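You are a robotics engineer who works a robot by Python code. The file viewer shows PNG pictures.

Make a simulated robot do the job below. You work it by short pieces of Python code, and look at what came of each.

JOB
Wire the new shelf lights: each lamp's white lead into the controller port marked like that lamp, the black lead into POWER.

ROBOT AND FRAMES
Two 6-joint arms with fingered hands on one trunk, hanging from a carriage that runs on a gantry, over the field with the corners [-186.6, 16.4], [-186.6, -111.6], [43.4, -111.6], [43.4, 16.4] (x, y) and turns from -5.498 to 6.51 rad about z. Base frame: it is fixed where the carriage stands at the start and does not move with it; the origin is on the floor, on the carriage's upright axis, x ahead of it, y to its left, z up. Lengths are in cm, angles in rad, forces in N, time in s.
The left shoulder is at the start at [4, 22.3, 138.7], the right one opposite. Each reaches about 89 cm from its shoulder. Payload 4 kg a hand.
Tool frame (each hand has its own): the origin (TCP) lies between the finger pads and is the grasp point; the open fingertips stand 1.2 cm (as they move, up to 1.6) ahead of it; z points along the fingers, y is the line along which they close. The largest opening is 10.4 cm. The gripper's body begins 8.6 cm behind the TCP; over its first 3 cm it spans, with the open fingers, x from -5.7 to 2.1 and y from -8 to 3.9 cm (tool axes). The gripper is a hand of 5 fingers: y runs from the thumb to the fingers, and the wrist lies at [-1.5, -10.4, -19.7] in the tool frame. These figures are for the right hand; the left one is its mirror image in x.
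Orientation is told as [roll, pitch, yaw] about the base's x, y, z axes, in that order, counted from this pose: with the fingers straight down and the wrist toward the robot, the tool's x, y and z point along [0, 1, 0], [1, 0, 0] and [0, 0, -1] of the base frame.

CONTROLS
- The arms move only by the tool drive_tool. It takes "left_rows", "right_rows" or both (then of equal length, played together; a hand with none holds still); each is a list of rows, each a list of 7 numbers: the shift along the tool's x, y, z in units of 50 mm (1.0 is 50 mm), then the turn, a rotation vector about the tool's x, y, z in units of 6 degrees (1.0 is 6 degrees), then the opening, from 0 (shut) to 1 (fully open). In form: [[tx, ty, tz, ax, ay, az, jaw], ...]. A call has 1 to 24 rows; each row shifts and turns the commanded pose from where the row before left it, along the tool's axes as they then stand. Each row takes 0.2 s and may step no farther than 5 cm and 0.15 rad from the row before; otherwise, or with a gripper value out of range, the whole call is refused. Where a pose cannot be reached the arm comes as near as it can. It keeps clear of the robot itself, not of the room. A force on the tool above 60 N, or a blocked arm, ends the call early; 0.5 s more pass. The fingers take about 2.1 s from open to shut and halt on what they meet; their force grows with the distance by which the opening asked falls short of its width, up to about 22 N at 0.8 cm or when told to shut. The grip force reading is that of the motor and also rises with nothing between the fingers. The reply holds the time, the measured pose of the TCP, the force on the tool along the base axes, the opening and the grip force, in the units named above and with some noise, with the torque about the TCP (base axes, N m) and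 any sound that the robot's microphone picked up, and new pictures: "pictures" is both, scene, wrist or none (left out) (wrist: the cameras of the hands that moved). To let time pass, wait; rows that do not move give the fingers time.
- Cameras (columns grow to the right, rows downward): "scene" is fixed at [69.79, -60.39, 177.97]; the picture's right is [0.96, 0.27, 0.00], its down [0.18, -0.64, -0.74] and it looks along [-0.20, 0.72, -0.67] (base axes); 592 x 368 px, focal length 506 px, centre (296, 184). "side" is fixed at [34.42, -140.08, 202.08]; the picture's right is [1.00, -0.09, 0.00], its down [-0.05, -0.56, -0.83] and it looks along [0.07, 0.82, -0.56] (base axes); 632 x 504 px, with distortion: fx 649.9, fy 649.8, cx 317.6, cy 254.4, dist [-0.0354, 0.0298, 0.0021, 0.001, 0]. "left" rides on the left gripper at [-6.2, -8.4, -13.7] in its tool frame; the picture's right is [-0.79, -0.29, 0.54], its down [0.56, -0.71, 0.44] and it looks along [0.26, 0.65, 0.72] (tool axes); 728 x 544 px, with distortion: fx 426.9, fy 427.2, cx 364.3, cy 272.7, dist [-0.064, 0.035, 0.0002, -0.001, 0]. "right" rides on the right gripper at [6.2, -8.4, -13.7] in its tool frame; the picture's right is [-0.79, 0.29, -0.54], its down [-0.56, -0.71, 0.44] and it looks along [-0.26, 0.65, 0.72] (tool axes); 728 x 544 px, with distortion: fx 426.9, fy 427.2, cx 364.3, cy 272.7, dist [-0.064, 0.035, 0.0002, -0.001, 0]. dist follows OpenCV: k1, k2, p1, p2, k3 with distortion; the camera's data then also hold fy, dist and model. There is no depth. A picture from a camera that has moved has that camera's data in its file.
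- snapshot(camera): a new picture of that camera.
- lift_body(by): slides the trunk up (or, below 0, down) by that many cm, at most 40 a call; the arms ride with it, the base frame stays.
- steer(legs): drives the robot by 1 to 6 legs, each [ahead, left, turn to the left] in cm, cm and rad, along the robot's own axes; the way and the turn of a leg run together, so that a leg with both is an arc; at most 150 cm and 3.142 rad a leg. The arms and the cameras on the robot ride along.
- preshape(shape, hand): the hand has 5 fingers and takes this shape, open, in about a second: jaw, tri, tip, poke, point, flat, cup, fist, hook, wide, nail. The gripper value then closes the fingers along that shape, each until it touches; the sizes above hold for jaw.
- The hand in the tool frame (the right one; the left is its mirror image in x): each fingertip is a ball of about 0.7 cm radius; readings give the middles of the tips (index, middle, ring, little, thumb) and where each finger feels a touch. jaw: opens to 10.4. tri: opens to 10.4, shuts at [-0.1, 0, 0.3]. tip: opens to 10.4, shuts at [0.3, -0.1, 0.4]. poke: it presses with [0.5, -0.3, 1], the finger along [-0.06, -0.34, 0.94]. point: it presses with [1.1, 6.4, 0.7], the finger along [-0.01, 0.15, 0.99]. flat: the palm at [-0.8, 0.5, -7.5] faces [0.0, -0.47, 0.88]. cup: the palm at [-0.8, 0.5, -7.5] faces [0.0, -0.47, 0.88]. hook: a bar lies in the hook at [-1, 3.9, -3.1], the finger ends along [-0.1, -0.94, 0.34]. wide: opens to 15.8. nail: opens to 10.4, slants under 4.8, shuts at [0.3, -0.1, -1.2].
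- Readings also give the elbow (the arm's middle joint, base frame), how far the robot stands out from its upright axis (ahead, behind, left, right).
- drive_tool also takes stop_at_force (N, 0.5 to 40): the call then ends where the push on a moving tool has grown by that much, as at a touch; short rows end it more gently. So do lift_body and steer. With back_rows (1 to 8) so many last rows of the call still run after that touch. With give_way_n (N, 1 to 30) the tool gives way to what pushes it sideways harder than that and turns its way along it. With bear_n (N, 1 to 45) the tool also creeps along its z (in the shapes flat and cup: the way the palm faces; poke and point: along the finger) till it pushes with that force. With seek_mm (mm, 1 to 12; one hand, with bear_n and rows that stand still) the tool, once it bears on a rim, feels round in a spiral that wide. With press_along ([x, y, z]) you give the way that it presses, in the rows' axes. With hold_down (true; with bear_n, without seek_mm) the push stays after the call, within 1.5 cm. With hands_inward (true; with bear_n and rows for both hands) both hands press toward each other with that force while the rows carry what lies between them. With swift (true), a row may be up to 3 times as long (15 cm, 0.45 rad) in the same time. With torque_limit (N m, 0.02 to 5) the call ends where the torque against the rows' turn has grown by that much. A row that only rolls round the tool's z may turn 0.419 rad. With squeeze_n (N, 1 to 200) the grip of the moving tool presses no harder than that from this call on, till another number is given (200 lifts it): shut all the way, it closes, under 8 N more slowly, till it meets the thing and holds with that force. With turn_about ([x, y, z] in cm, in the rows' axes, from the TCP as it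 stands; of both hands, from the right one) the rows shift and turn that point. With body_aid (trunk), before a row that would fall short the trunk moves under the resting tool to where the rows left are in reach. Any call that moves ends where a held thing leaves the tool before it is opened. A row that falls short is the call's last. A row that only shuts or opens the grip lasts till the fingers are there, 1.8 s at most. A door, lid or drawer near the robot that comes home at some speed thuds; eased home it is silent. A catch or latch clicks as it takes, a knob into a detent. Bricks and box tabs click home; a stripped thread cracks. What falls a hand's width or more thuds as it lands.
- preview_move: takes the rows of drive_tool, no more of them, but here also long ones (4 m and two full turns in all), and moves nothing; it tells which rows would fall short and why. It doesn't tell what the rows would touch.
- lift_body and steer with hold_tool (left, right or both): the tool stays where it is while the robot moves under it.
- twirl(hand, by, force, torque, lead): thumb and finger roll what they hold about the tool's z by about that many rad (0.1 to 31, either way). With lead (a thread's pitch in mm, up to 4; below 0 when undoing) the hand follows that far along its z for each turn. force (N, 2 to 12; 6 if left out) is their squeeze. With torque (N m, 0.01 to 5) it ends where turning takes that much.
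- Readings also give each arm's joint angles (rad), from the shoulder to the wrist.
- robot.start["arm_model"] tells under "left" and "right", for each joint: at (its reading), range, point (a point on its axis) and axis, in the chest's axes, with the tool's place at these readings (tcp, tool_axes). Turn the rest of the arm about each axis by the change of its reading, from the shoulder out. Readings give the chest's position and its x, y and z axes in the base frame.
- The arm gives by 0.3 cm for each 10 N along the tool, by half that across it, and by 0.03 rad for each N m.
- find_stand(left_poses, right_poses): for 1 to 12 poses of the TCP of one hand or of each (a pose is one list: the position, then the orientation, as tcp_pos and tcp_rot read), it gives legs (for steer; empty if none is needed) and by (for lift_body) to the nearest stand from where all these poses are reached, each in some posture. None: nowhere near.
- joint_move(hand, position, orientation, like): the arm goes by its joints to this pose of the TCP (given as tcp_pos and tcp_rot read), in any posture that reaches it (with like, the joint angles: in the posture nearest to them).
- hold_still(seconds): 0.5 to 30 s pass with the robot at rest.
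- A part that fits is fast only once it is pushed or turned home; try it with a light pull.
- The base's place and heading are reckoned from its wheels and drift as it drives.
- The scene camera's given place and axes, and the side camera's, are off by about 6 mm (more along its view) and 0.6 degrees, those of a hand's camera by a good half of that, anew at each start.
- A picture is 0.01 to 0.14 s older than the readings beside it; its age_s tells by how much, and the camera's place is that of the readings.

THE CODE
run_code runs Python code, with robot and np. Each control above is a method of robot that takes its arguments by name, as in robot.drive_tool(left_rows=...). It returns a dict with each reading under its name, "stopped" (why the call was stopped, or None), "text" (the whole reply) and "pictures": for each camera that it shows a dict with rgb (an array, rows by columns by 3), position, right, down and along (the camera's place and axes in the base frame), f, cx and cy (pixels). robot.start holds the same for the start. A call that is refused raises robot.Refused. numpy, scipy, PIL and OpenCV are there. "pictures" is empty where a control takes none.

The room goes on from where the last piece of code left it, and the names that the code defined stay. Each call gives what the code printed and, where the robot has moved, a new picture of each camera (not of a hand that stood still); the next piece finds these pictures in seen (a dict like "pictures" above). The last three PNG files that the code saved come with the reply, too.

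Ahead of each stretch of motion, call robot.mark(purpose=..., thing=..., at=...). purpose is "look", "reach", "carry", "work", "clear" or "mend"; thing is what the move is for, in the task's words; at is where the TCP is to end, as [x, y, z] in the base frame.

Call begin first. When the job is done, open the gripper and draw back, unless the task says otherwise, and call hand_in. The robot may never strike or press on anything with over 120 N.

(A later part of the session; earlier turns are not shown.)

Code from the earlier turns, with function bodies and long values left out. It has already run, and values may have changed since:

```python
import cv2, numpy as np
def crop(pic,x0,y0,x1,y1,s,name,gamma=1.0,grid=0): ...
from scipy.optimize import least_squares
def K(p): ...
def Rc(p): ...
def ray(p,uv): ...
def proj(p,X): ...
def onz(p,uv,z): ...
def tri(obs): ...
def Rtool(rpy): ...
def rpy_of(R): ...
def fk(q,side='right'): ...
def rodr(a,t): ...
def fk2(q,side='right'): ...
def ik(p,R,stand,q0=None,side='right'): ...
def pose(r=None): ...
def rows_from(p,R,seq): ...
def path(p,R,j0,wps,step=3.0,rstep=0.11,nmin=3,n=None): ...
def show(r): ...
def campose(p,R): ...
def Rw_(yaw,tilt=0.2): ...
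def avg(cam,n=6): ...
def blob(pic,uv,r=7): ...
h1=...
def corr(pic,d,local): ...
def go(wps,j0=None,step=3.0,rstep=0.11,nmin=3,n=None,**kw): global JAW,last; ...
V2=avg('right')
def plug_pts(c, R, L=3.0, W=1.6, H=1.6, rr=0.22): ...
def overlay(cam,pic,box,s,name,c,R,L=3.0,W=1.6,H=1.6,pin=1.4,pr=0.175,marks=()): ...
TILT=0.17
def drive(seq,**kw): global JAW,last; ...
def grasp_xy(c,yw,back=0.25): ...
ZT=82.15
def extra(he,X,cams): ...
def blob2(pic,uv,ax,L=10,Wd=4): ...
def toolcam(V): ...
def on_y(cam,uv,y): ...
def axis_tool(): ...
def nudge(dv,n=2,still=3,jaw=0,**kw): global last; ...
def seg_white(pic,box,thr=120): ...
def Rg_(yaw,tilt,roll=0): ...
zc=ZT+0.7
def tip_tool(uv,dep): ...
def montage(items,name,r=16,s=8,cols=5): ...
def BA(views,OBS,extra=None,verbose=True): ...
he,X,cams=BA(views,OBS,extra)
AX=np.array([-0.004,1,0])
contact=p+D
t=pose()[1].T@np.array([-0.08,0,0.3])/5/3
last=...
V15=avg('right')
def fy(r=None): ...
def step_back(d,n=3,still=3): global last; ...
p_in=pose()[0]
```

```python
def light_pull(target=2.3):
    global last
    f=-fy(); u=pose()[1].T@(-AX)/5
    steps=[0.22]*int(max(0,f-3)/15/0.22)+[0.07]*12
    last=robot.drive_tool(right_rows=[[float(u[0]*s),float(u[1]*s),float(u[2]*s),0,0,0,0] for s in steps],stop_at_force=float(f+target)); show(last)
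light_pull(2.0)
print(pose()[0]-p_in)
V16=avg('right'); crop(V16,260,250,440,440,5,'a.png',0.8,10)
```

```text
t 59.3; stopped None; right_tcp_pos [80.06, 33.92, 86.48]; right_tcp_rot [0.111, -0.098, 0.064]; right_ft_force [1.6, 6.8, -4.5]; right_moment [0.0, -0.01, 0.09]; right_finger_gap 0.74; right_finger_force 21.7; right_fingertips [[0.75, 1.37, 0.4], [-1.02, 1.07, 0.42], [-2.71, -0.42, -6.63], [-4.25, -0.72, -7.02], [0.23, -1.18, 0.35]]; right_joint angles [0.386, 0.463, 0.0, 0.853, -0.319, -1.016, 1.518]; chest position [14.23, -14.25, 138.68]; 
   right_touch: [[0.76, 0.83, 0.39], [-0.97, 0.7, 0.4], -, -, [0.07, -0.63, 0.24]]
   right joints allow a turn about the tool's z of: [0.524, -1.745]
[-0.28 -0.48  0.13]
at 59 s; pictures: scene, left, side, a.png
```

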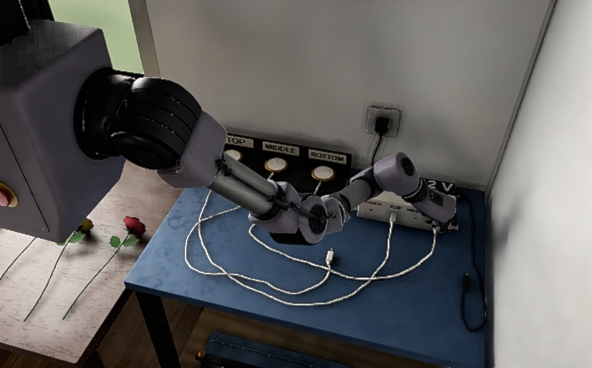

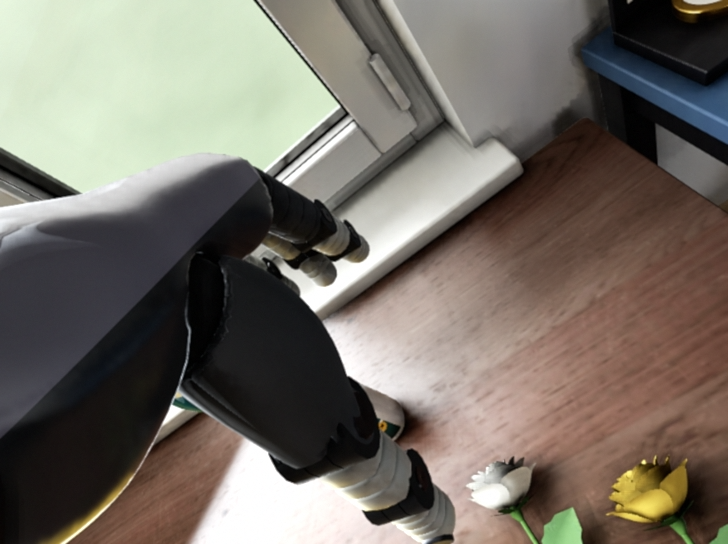

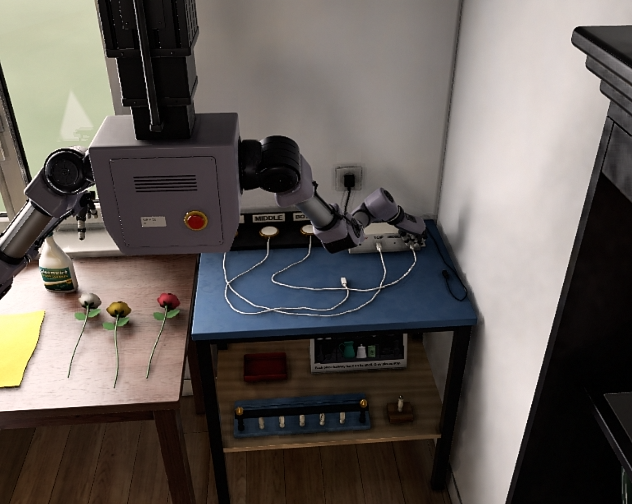

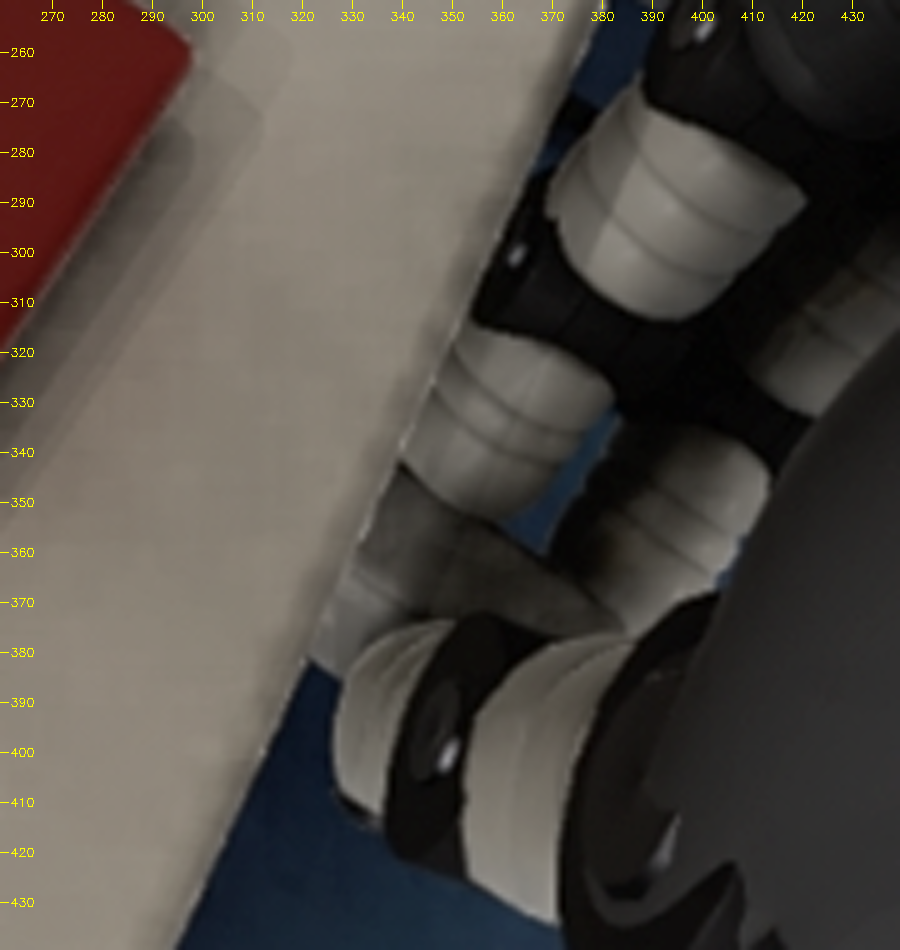

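```python
robot.mark(purpose='work',thing="BOTTOM lamp's white lead into port BOTTOM",at=[float(v) for v in p_in])
nudge(np.array([0.05,0.7,-0.1]),n=4,still=2)
C2=avg('scene');crop(C2,290,215,450,320,8,'a.png',0.8,10)
S2=avg('side');crop(S2,310,245,430,325,10,'b.png',0.8,10)
```

```text
t 60.8; stopped None; right_tcp_pos [80.31, 34.12, 86.44]; right_tcp_rot [0.104, -0.098, 0.06]; right_ft_force [-0.6, -4.3, 2.0]; right_moment [-0.02, 0.0, 0.01]; right_finger_gap 0.73; right_finger_force 21.7; right_fingertips [[0.75, 1.37, 0.4], [-1.02, 1.07, 0.42], [-2.71, -0.42, -6.63], [-4.25, -0.72, -7.02], [-0.02, -1.13, 0.23]]; right_joint angles [0.41, 0.457, 0.0, 0.817, -0.332, -1.009, 1.517]; chest position [14.25, -14.39, 138.65]; 
   right_mean force: [-0.25, -2.35, 0.37]
   right_touch: [[0.74, 0.94, 0.33], [-0.97, 0.69, 0.48], -, -, [-0.11, -0.62, 0.3]]
   right joints allow a turn about the tool's z of: [0.524, -1.745]
at 61 s; pictures: scene, side, a.png, b.png
```

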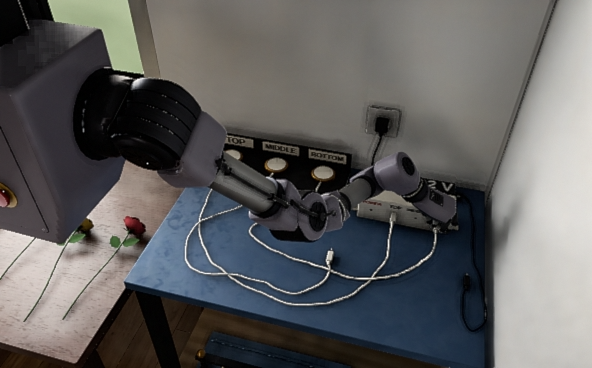

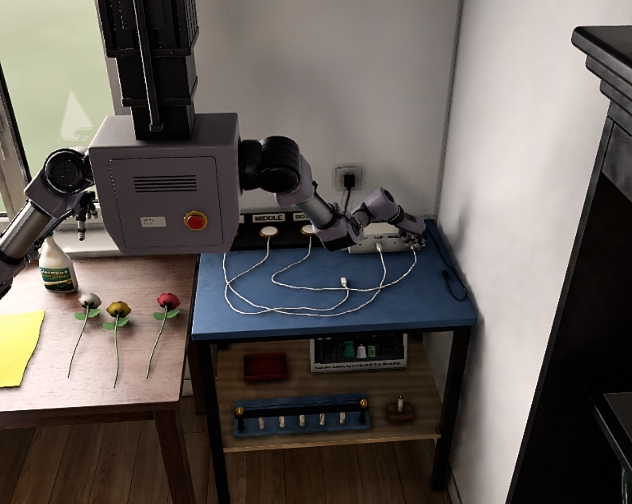

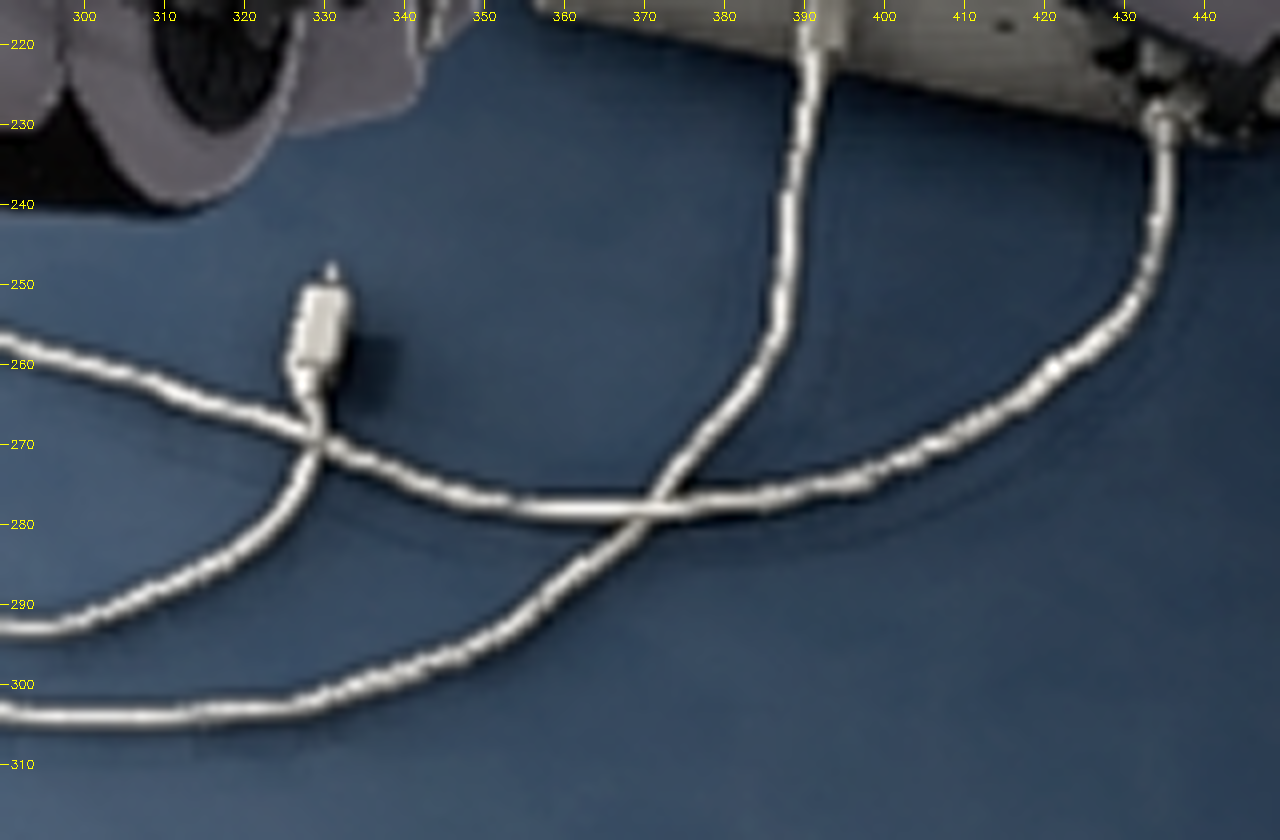

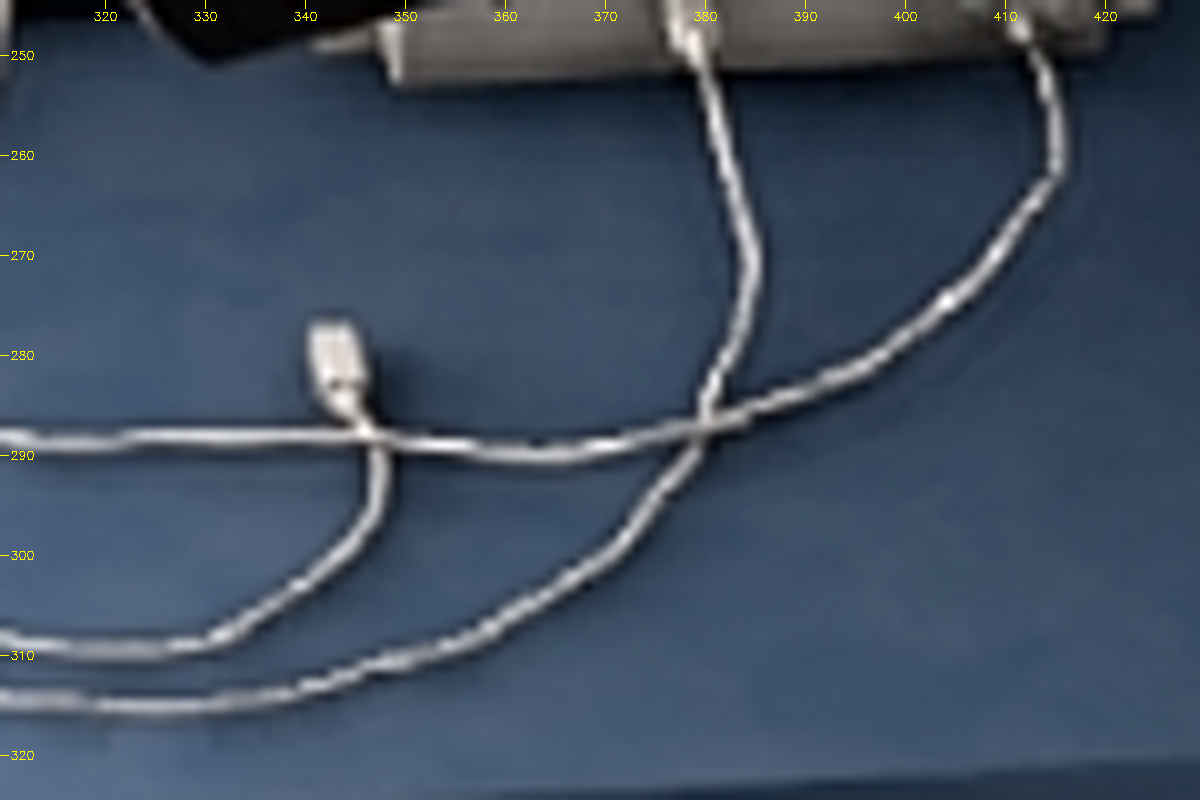

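```python
p,R=pose()
robot.mark(purpose='clear',thing="BOTTOM lamp's white lead",at=[float(v) for v in p+[0,-0.9,2.5]])
last=robot.drive_tool(right_rows=[[0,0,0,0,0,0,0.27]]); JAW=0.27; show(last)
gM=grasp_xy(X['plugM'],0.03)
robot.mark(purpose='reach',thing="MIDDLE lamp's white lead",at=[float(gM[0]),float(gM[1]),83.5])
p,R=pose()
go([(p+[0,-1.0,2.4],R,0.28),((69,25.5,90),Rg_(0.03,0.15,0.04),0.3),((58,20.2,88.2),Rg_(0.03,TILT,0),0.3),((gM[0],gM[1],86.3),Rg_(0.03,TILT,0),0.3)],step=2.6)
V17=avg('right'); V17['tcp']=pose(); c17=corr(V17,he,True)
overlay(c17,V17,(245,325,405,445),7,'a.png',X['plugM'],rodr([0,0,1],0.03),2.8,1.4,1.4)
C2=avg('scene');crop(C2,350,185,460,250,10,'b.png',0.8,10)
```

```text
t 62.3; stopped None; right_tcp_pos [80.12, 34.22, 86.32]; right_tcp_rot [0.106, -0.098, 0.06]; right_ft_force [0.7, -0.5, -0.5]; right_moment [0.0, -0.02, 0.0]; right_finger_gap 3.04; right_finger_force 0.0; right_fingertips [[0.76, 2.5, 0.45], [-0.98, 2.09, 0.41], [-2.57, -0.68, -5.52], [-4.27, -0.98, -6.15], [-0.01, -2.31, 0.2]]; right_joint angles [0.41, 0.457, 0.0, 0.817, -0.332, -1.007, 1.52]; chest position [14.24, -14.36, 138.65]; 
   right_mean force: [0.19, -1.58, 0.29]
   right_touch: [[1.62, 3.4, -0.96], -, -, -, -]
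   right joints allow a turn about the tool's z of: [0.524, -1.745]
t 66.1; stopped None; right_tcp_pos [56.23, 19.7, 86.27]; right_tcp_rot [0.172, -0.006, 0.028]; right_ft_force [-0.3, -0.1, -0.3]; right_moment [0.02, 0.01, -0.01]; right_finger_gap 3.03; right_finger_force 0.2; right_fingertips [[0.67, 2.27, 0.43], [-0.92, 2.17, 0.42], [-2.57, -0.68, -5.52], [-4.27, -0.98, -6.15], [-0.04, -2.33, 0.26]]; right_joint angles [-0.239, 0.115, 0.0, 1.808, -0.543, -1.41, 1.653]; chest position [14.24, -14.36, 138.65]; 
   right joints allow a turn about the tool's z of: [0.873, -4.014]
at 66 s; pictures: scene, right, side, a.png, b.png
```

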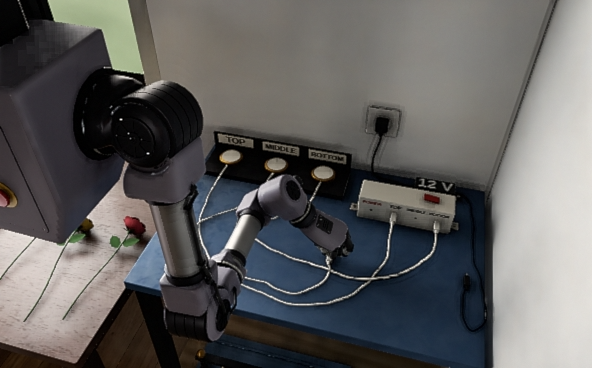

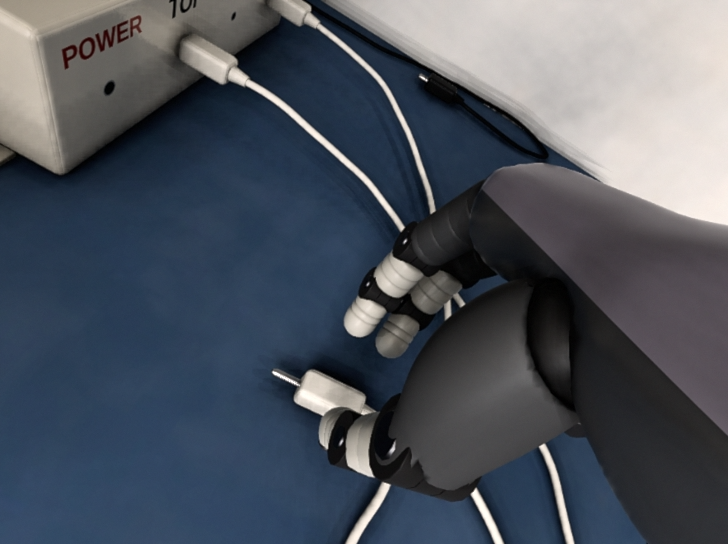

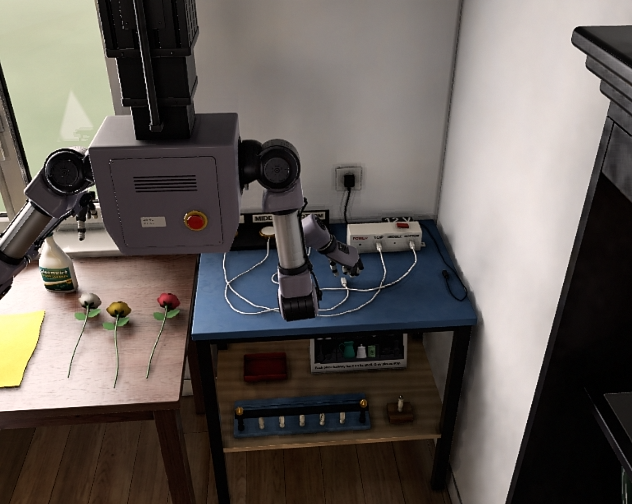

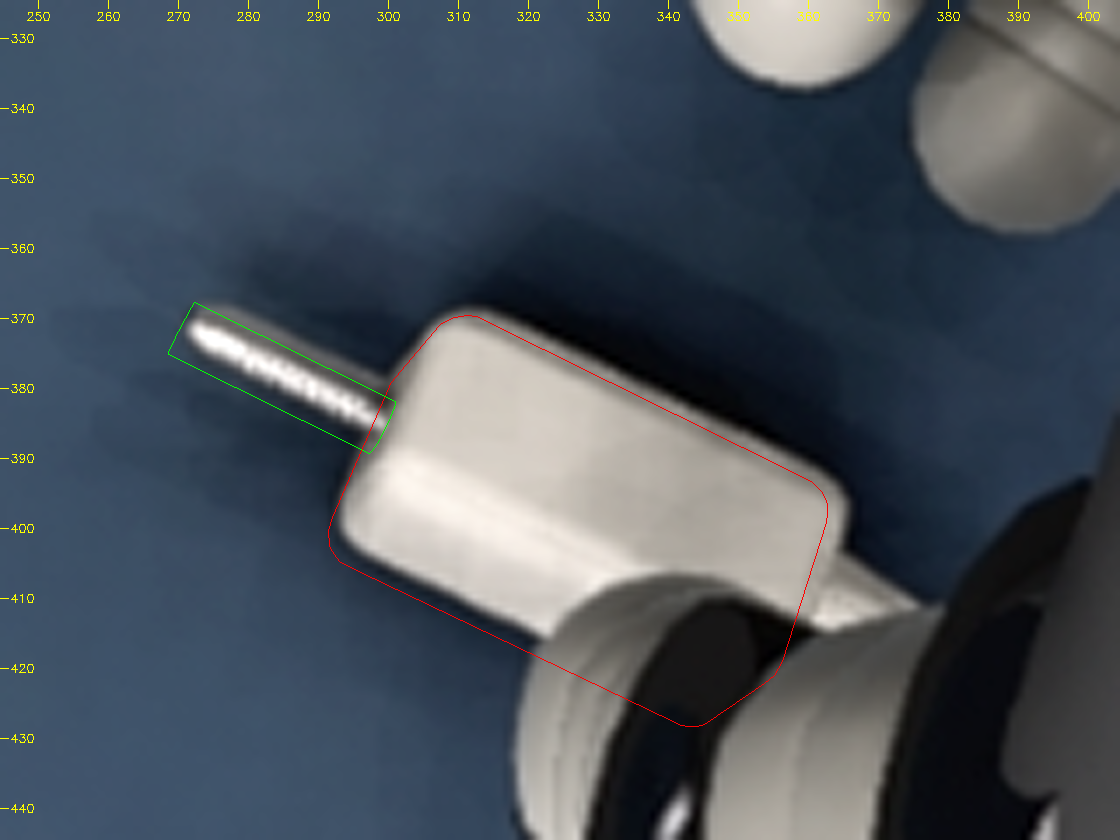

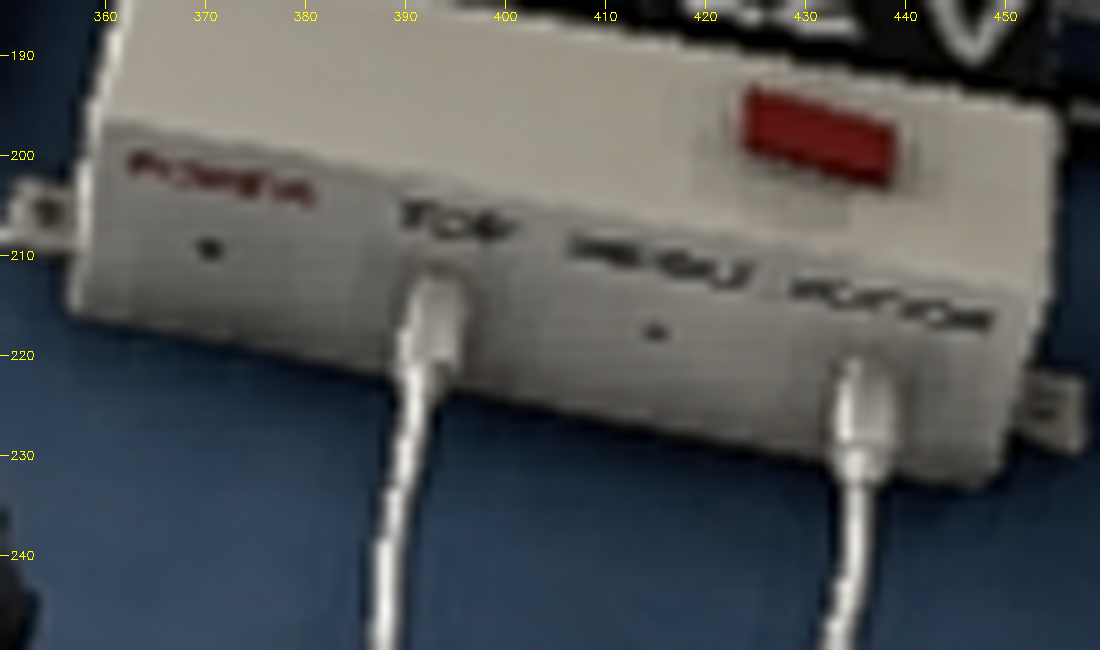

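```python
cM=onz(c17,(329.3,397.3),ZT+0.7); tM=onz(c17,(272.7,370.3),ZT+0.7); d=tM-cM; yM=np.arctan2(-d[0],d[1]); print(cM,tM,yM)
RM=Rg_(yM,0.18,0); g=grasp_xy(cM,yM,back=0.24); g[2]=83.5
robot.mark(purpose='reach',thing="MIDDLE lamp's white lead",at=[float(v) for v in g])
p,R=pose()
seq=path(p,R,JAW,[(g+[0,0,1.8],RM,0.28),(g+[0,0,0.6],RM,0.28)],n=5)
seq+=[(g+[0,0,z],RM,0.28) for z in (0.4,0.25,0.12,0.0,-0.1,-0.1)]
drive(seq,stop_at_force=2.0)
V18=avg('right'); V18['tcp']=pose(); c18=corr(V18,he,True)
overlay(c18,V18,(260,300,420,440),7,'a.png',cM,rodr([0,0,1],yM),2.8,1.4,1.4)
p,R=pose(); print([(p+R@f-[0,0,ZT]) for f in np.array(last['right_fingertips'])[[0,1,4]]])
```

```text
[56.24 19.74 82.85] [56.13 22.53 82.85] 0.040328916845725093
t 68.6; stopped None; right_tcp_pos [56.33, 19.38, 83.46]; right_tcp_rot [0.18, 0.004, 0.036]; right_ft_force [0.5, -1.1, 1.4]; right_moment [0.0, -0.02, 0.0]; right_finger_gap 2.97; right_finger_force 0.2; right_fingertips [[0.67, 2.27, 0.43], [-1.03, 2.12, 0.39], [-2.57, -0.68, -5.52], [-4.27, -0.98, -6.15], [-0.04, -2.33, 0.26]]; right_joint angles [-0.25, 0.117, 0.0, 1.726, -0.541, -1.323, 1.698]; chest position [14.24, -14.35, 138.65]; 
   right_touch: [-, [-1.42, 1.88, 1.17], -, -, -]
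   right joints allow a turn about the tool's z of: [1.222, -4.014]
[array([58.57, 20.2 ,  1.  ]), array([58.48, 18.51,  0.73]), array([54.  , 19.3 ,  1.06])]
at 69 s; pictures: scene, right, side, a.png
```

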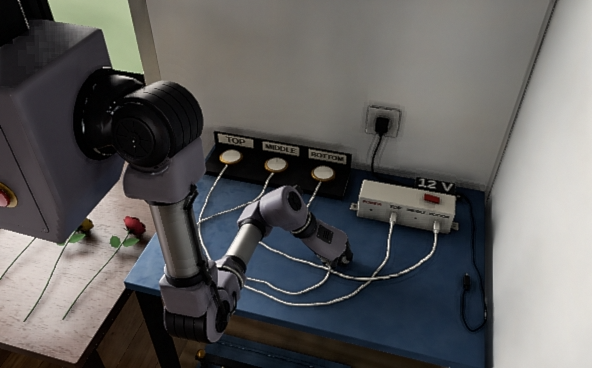

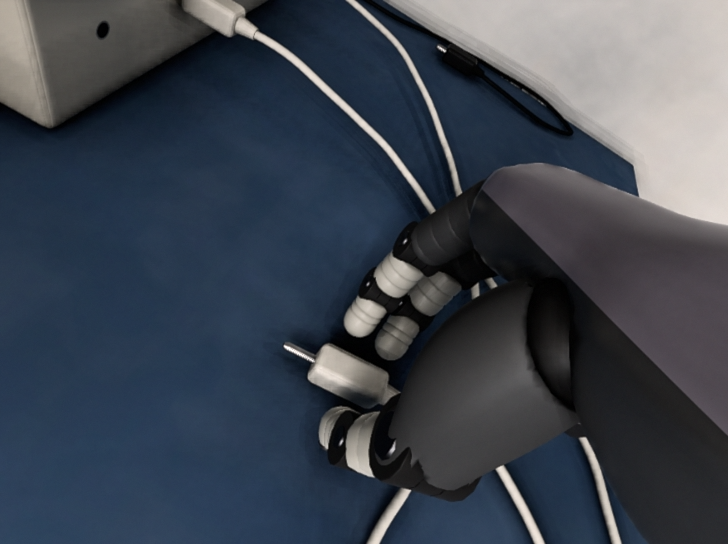

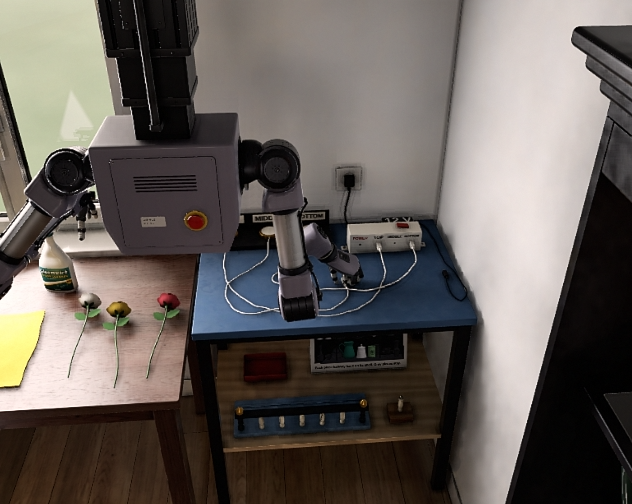

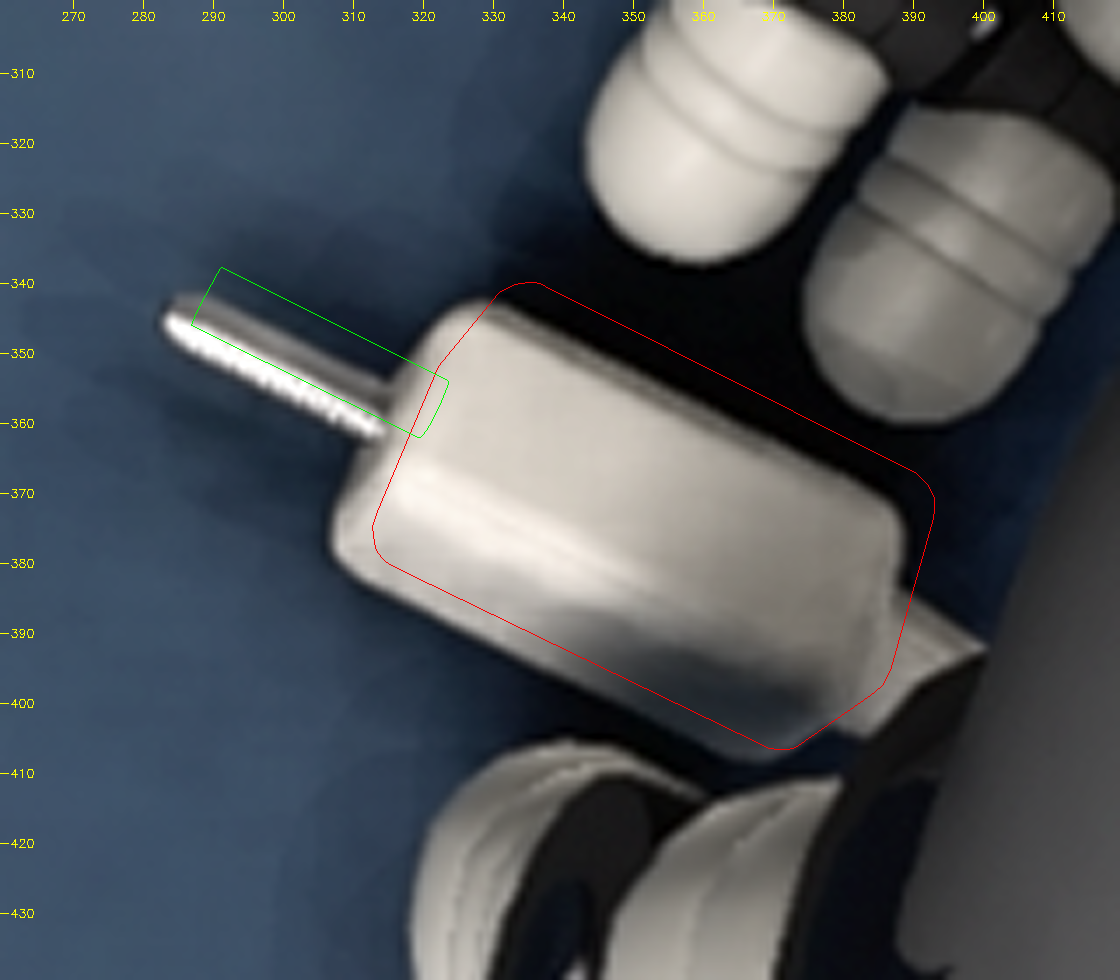

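```python
last=robot.drive_tool(right_rows=[[0,0,0,0,0,0,0],[0,0,0,0,0,0,0]]); JAW=0; show(last)
V19=avg('right'); V19['tcp']=pose()
ok=last['right_finger_gap']>0.35 and last['right_finger_force']>15
if ok:
    Ri=Rg_(0.004,0.18,0); tipt=tip_tool((285,343),16.9)
    pre=X['MIDDLE']-4.2*AX-Ri@tipt; print(pre)
    robot.mark(purpose='carry',thing="MIDDLE lamp's white lead",at=[float(v) for v in pre])
    p,R=pose()
    go([(p+[0.7,0.9,2.0],R,0),((66,23.3,87.2),Ri,0),((73.3,25.6,87.0),Ri,0),(pre,Ri,0)],step=1.9,stop_at_force=None)
    V20=avg('right'); V20['tcp']=pose()
    print(proj(corr(V20,he,True),[X[k] for k in h1]))
    crop(V20,100,160,420,440,4,'a.png',0.8,10)
crop(V19,260,300,420,440,7,'b.png',0.8,10)
```

```text
t 70.1; stopped None; right_tcp_pos [56.31, 19.38, 83.45]; right_tcp_rot [0.18, 0.004, 0.036]; right_ft_force [0.6, 0.5, 1.2]; right_moment [-0.03, 0.01, -0.01]; right_finger_gap 0.82; right_finger_force 21.6; right_fingertips [[0.61, 1.03, 0.33], [-1.08, 0.95, 0.46], [-2.58, -0.75, -5.81], [-4.14, -0.85, -6.4], [0.02, -1.42, 0.32]]; right_joint angles [-0.25, 0.117, 0.0, 1.726, -0.539, -1.323, 1.698]; chest position [14.24, -14.35, 138.65]; 
   right_mean force: [0.27, -0.02, 0.63]
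   right_touch: [[0.77, 0.63, 0.42], [-0.98, 0.39, 0.38], -, -, [0.02, -0.95, 0.28]]
   right joints allow a turn about the tool's z of: [1.222, -4.014]
[75.03 28.5  86.18]
t 74.0; stopped None; right_tcp_pos [74.84, 28.76, 86.17]; right_tcp_rot [0.18, 0.002, 0.01]; right_ft_force [0.7, 0.3, -0.4]; right_moment [0.04, 0.02, 0.01]; right_finger_gap 0.65; right_finger_force 21.9; right_fingertips [[0.61, 1.03, 0.33], [-1.08, 0.95, 0.46], [-2.73, -0.33, -6.5], [-4.38, -0.73, -7.12], [0.02, -1.42, 0.32]]; right_joint angles [0.098, 0.496, 0.0, 1.29, -0.15, -1.203, 1.63]; chest position [14.24, -14.36, 138.65]; 
   right_touch: [[0.68, 0.61, 0.28], [-1.03, 0.39, 0.34], -, -, [-0.03, -0.86, 0.24]]
   right joints allow a turn about the tool's z of: [1.396, -2.443]
[[-139.07  725.34]
 [  97.16  424.14]
 [ 195.82  289.48]
 [ 261.    201.4 ]]
at 74 s; pictures: scene, right, side, a.png, b.png
```

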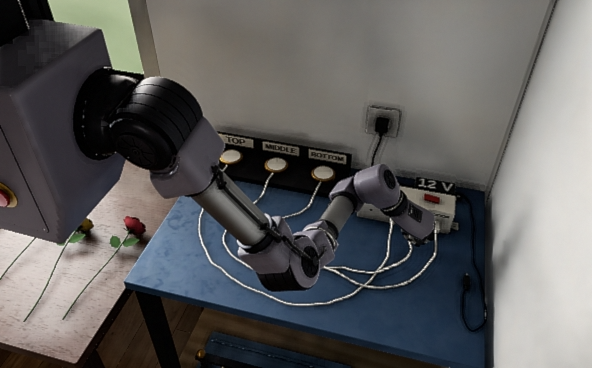

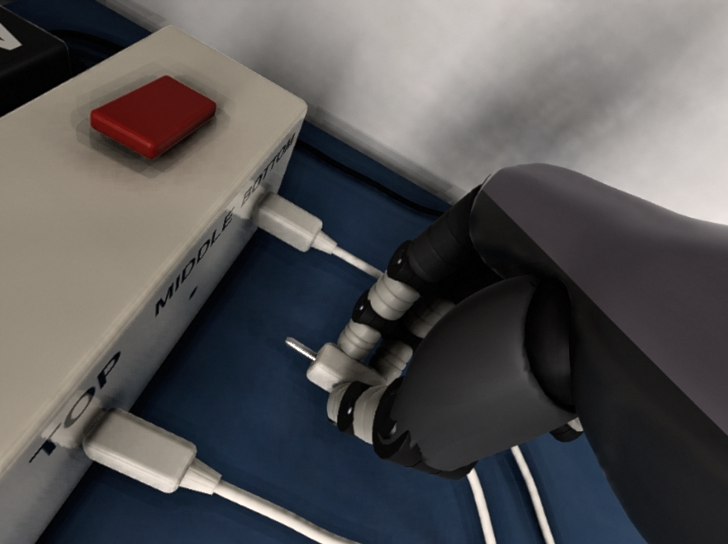

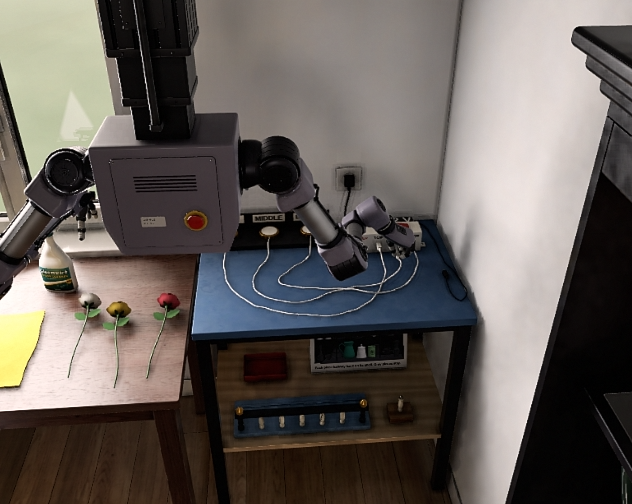

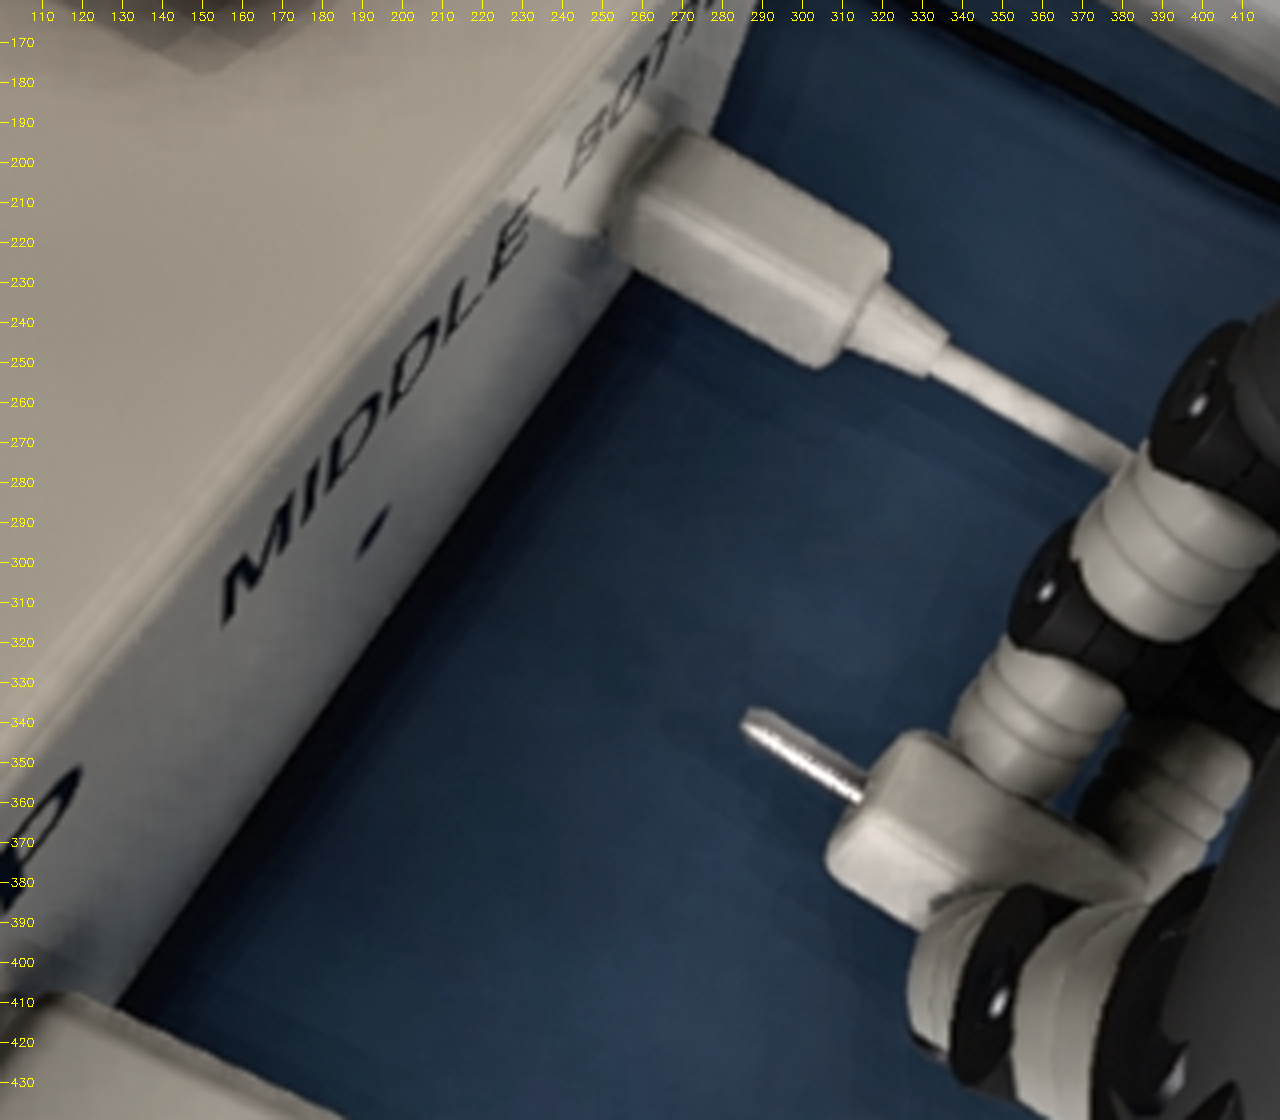

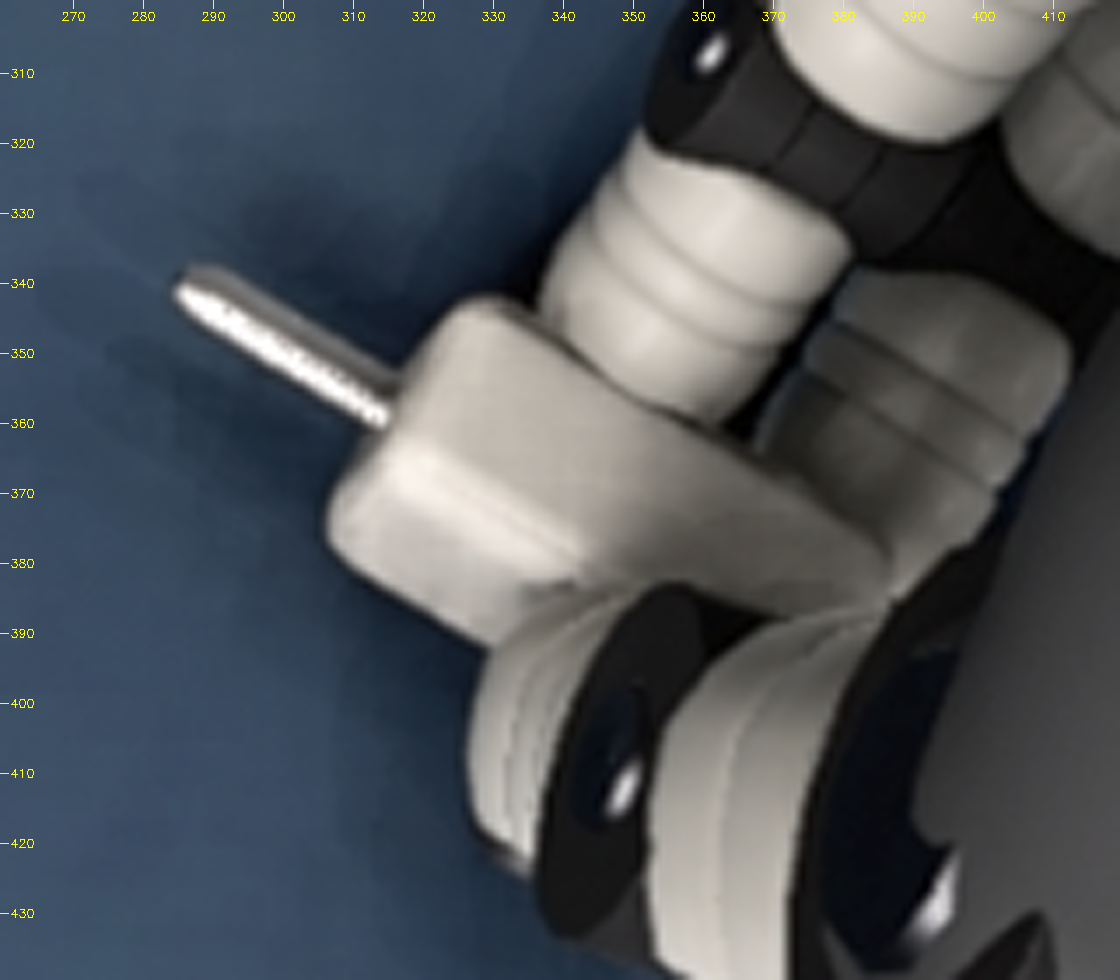

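```python
def locate(V,obs,sp=0.07,sr=0.002):
    c0=corr(V,he,True)
    def f(d):
        c=corr(c0,d,False); return np.r_[d[:3]/sp,d[3:]/sr,np.concatenate([(proj(c,P_)-uv)/s for P_,uv,s in obs])]
    s=least_squares(f,np.zeros(6),x_scale=[.1]*3+[.002]*3); c=corr(c0,s.x,False)
    print('loc',s.x[:3],s.x[3:]*1000,[np.round(proj(c,P_)-uv,1).tolist() for P_,uv,s_ in obs]); return c
montage([('srT20',V20,(218,483)),('srT19',V19,(253,33)),('srT18',V18,(253,33)),('P19',V19,(103,29)),('tip19',V19,(286,339.2)),('tip20',V20,(286.3,338.7)),('c20',V20,(305,104)),('srB',V20,(333,248)),('tipP19',V19,(438,47)),('c2',V2,(105,80))],'a.png')
hM=blob2(V20,(192.3,292.8),(0.6,-0.8),11,5)
c19=locate(V19,[(X['POWER'],blob(V19,(103,29),13),0.4),(X['srT'],(253,33),1.0),(X['tipP'],(438,47),1.0)])
a=onz(c19,(286,339.2),zc); b=onz(c19,(316,356.8),zc); e0=onz(c19,(333,343.3),zc+0.62); e1=onz(c19,(382,373.5),zc+0.62)
depM=np.linalg.norm(a-c19['position'])
print(a,b,np.arctan2(-(a-b)[0],(a-b)[1]),np.arctan2(-(e0-e1)[0],(e0-e1)[1]),'depth',depM)
c20=locate(V20,[(X['MIDDLE'],hM,0.35),(X['srT'],(218,483),1.2)])
o,d=ray(c20,(286.3,338.7)); tip=o+d*depM; print(X['MIDDLE']-tip)
print('srB',onz(c20,(333,248),X['BOTTOM'][2]))
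```

```text
loc [ 0.06 -0.11  0.02] [1.01 1.74 1.32] [[-0.1, -0.0], [2.0, 1.1], [-0.5, -1.3]]
[56.25 22.56 82.85] [56.2  21.22 82.85] -0.0355655894348829 -0.059139924589756476 depth 16.848472253646005
loc [ 0.08 -0.03  0.08] [0.01 1.7  1.64] [[0.3, -0.2], [-1.7, 1.1]]
[-0.01  3.93 -0.11]
srB [80.19 31.84 85.52]
at 74 s; pictures: a.png
```

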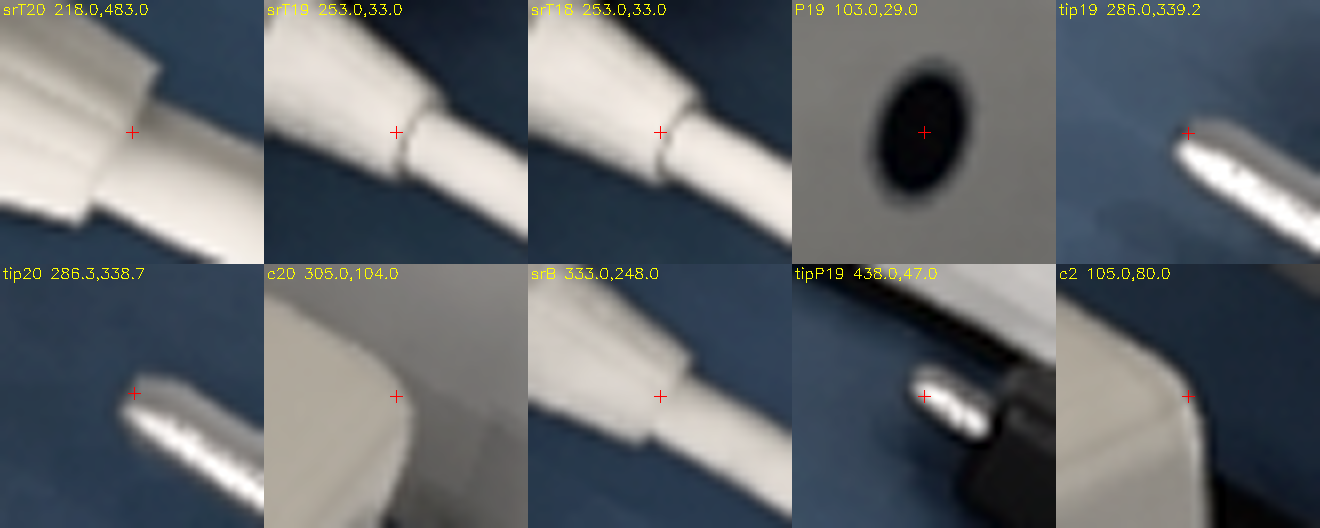

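```python
c19=locate(V19,[(X['POWER'],blob(V19,(103,29),13),0.4),(X['srT'],(255.3,34.3),0.7),(X['tipP'],(437.3,45.5),0.7)])
a=onz(c19,(286,339.4),zc); depM=np.linalg.norm(a-c19['position'])
c20=locate(V20,[(X['MIDDLE'],hM,0.35),(X['srT'],(216.2,484.4),0.8)])
o,d=ray(c20,(286.2,339.0)); tip=o+d*(depM+0.08); D=X['MIDDLE']-tip; print(depM,D)
p,R=pose(); Rz=rodr([0,0,1],0.075); rel=R@tip_tool((286.2,339),depM+0.08)
contact=p+D+rel-Rz@rel; R2=Rz@R; print(contact)
robot.mark(purpose='work',thing="MIDDLE lamp's white lead into port MIDDLE",at=[float(v) for v in contact+1.4*AX])
seq=[(p+0.5*(contact-2.4*AX-p),rodr([0,0,1],0.04)@R,0)]+[(contact+AX*s,R2,0) for s in [-2.4,-1.4,-0.7]+list(np.arange(-0.45,1.7,0.15))]
drive(seq,stop_at_force=5.0)
print('in by',pose()[0]-contact)
V21=avg('right'); V21['tcp']=pose()
crop(V21,240,250,440,440,5,'a.png',0.8,10)
```

```text
loc [ 0.06 -0.08  0.02] [0.96 1.44 1.95] [[0.1, 0.0], [-0.1, -0.2], [0.3, -0.0]]
loc [ 0.1  -0.03  0.07] [0.18 1.68 0.79] [[0.1, -0.1], [-0.2, 0.2]]
16.83700987913045 [-0.05  3.93 -0.02]
[75.03 32.7  86.15]
t 78.0; stopped stopped in row 15 (right hand): the force on the tool changed by as much as was asked; the commanded pose now lies on the row's line, as far along as the tool got; right_tcp_pos [75.17, 33.23, 86.09]; right_tcp_rot [0.182, -0.006, 0.081]; right_ft_force [0.3, -1.4, 1.2]; right_moment [0.0, 0.01, 0.04]; right_finger_gap 0.62; right_finger_force 21.8; right_fingertips [[0.61, 1.03, 0.33], [-1.08, 0.95, 0.46], [-2.73, -0.33, -6.5], [-4.38, -0.73, -7.12], [-0.15, -1.38, 0.24]]; right_joint angles [0.246, 0.452, 0.0, 1.114, -0.194, -1.107, 1.529]; chest position [14.24, -14.36, 138.65]; 
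   right_touch: [[0.75, 0.5, 0.26], [-1.04, 0.48, 0.4], -, -, [-0.05, -0.89, 0.28]]
   right joints allow a turn about the tool's z of: [0.873, -2.094]
   stopped in row 15 (right hand): the force on the tool changed by as much as was asked; the commanded pose now lies on the row's line, as far along as the tool got
in by [ 0.14  0.53 -0.06]
at 78 s; pictures: scene, right, side, a.png
```

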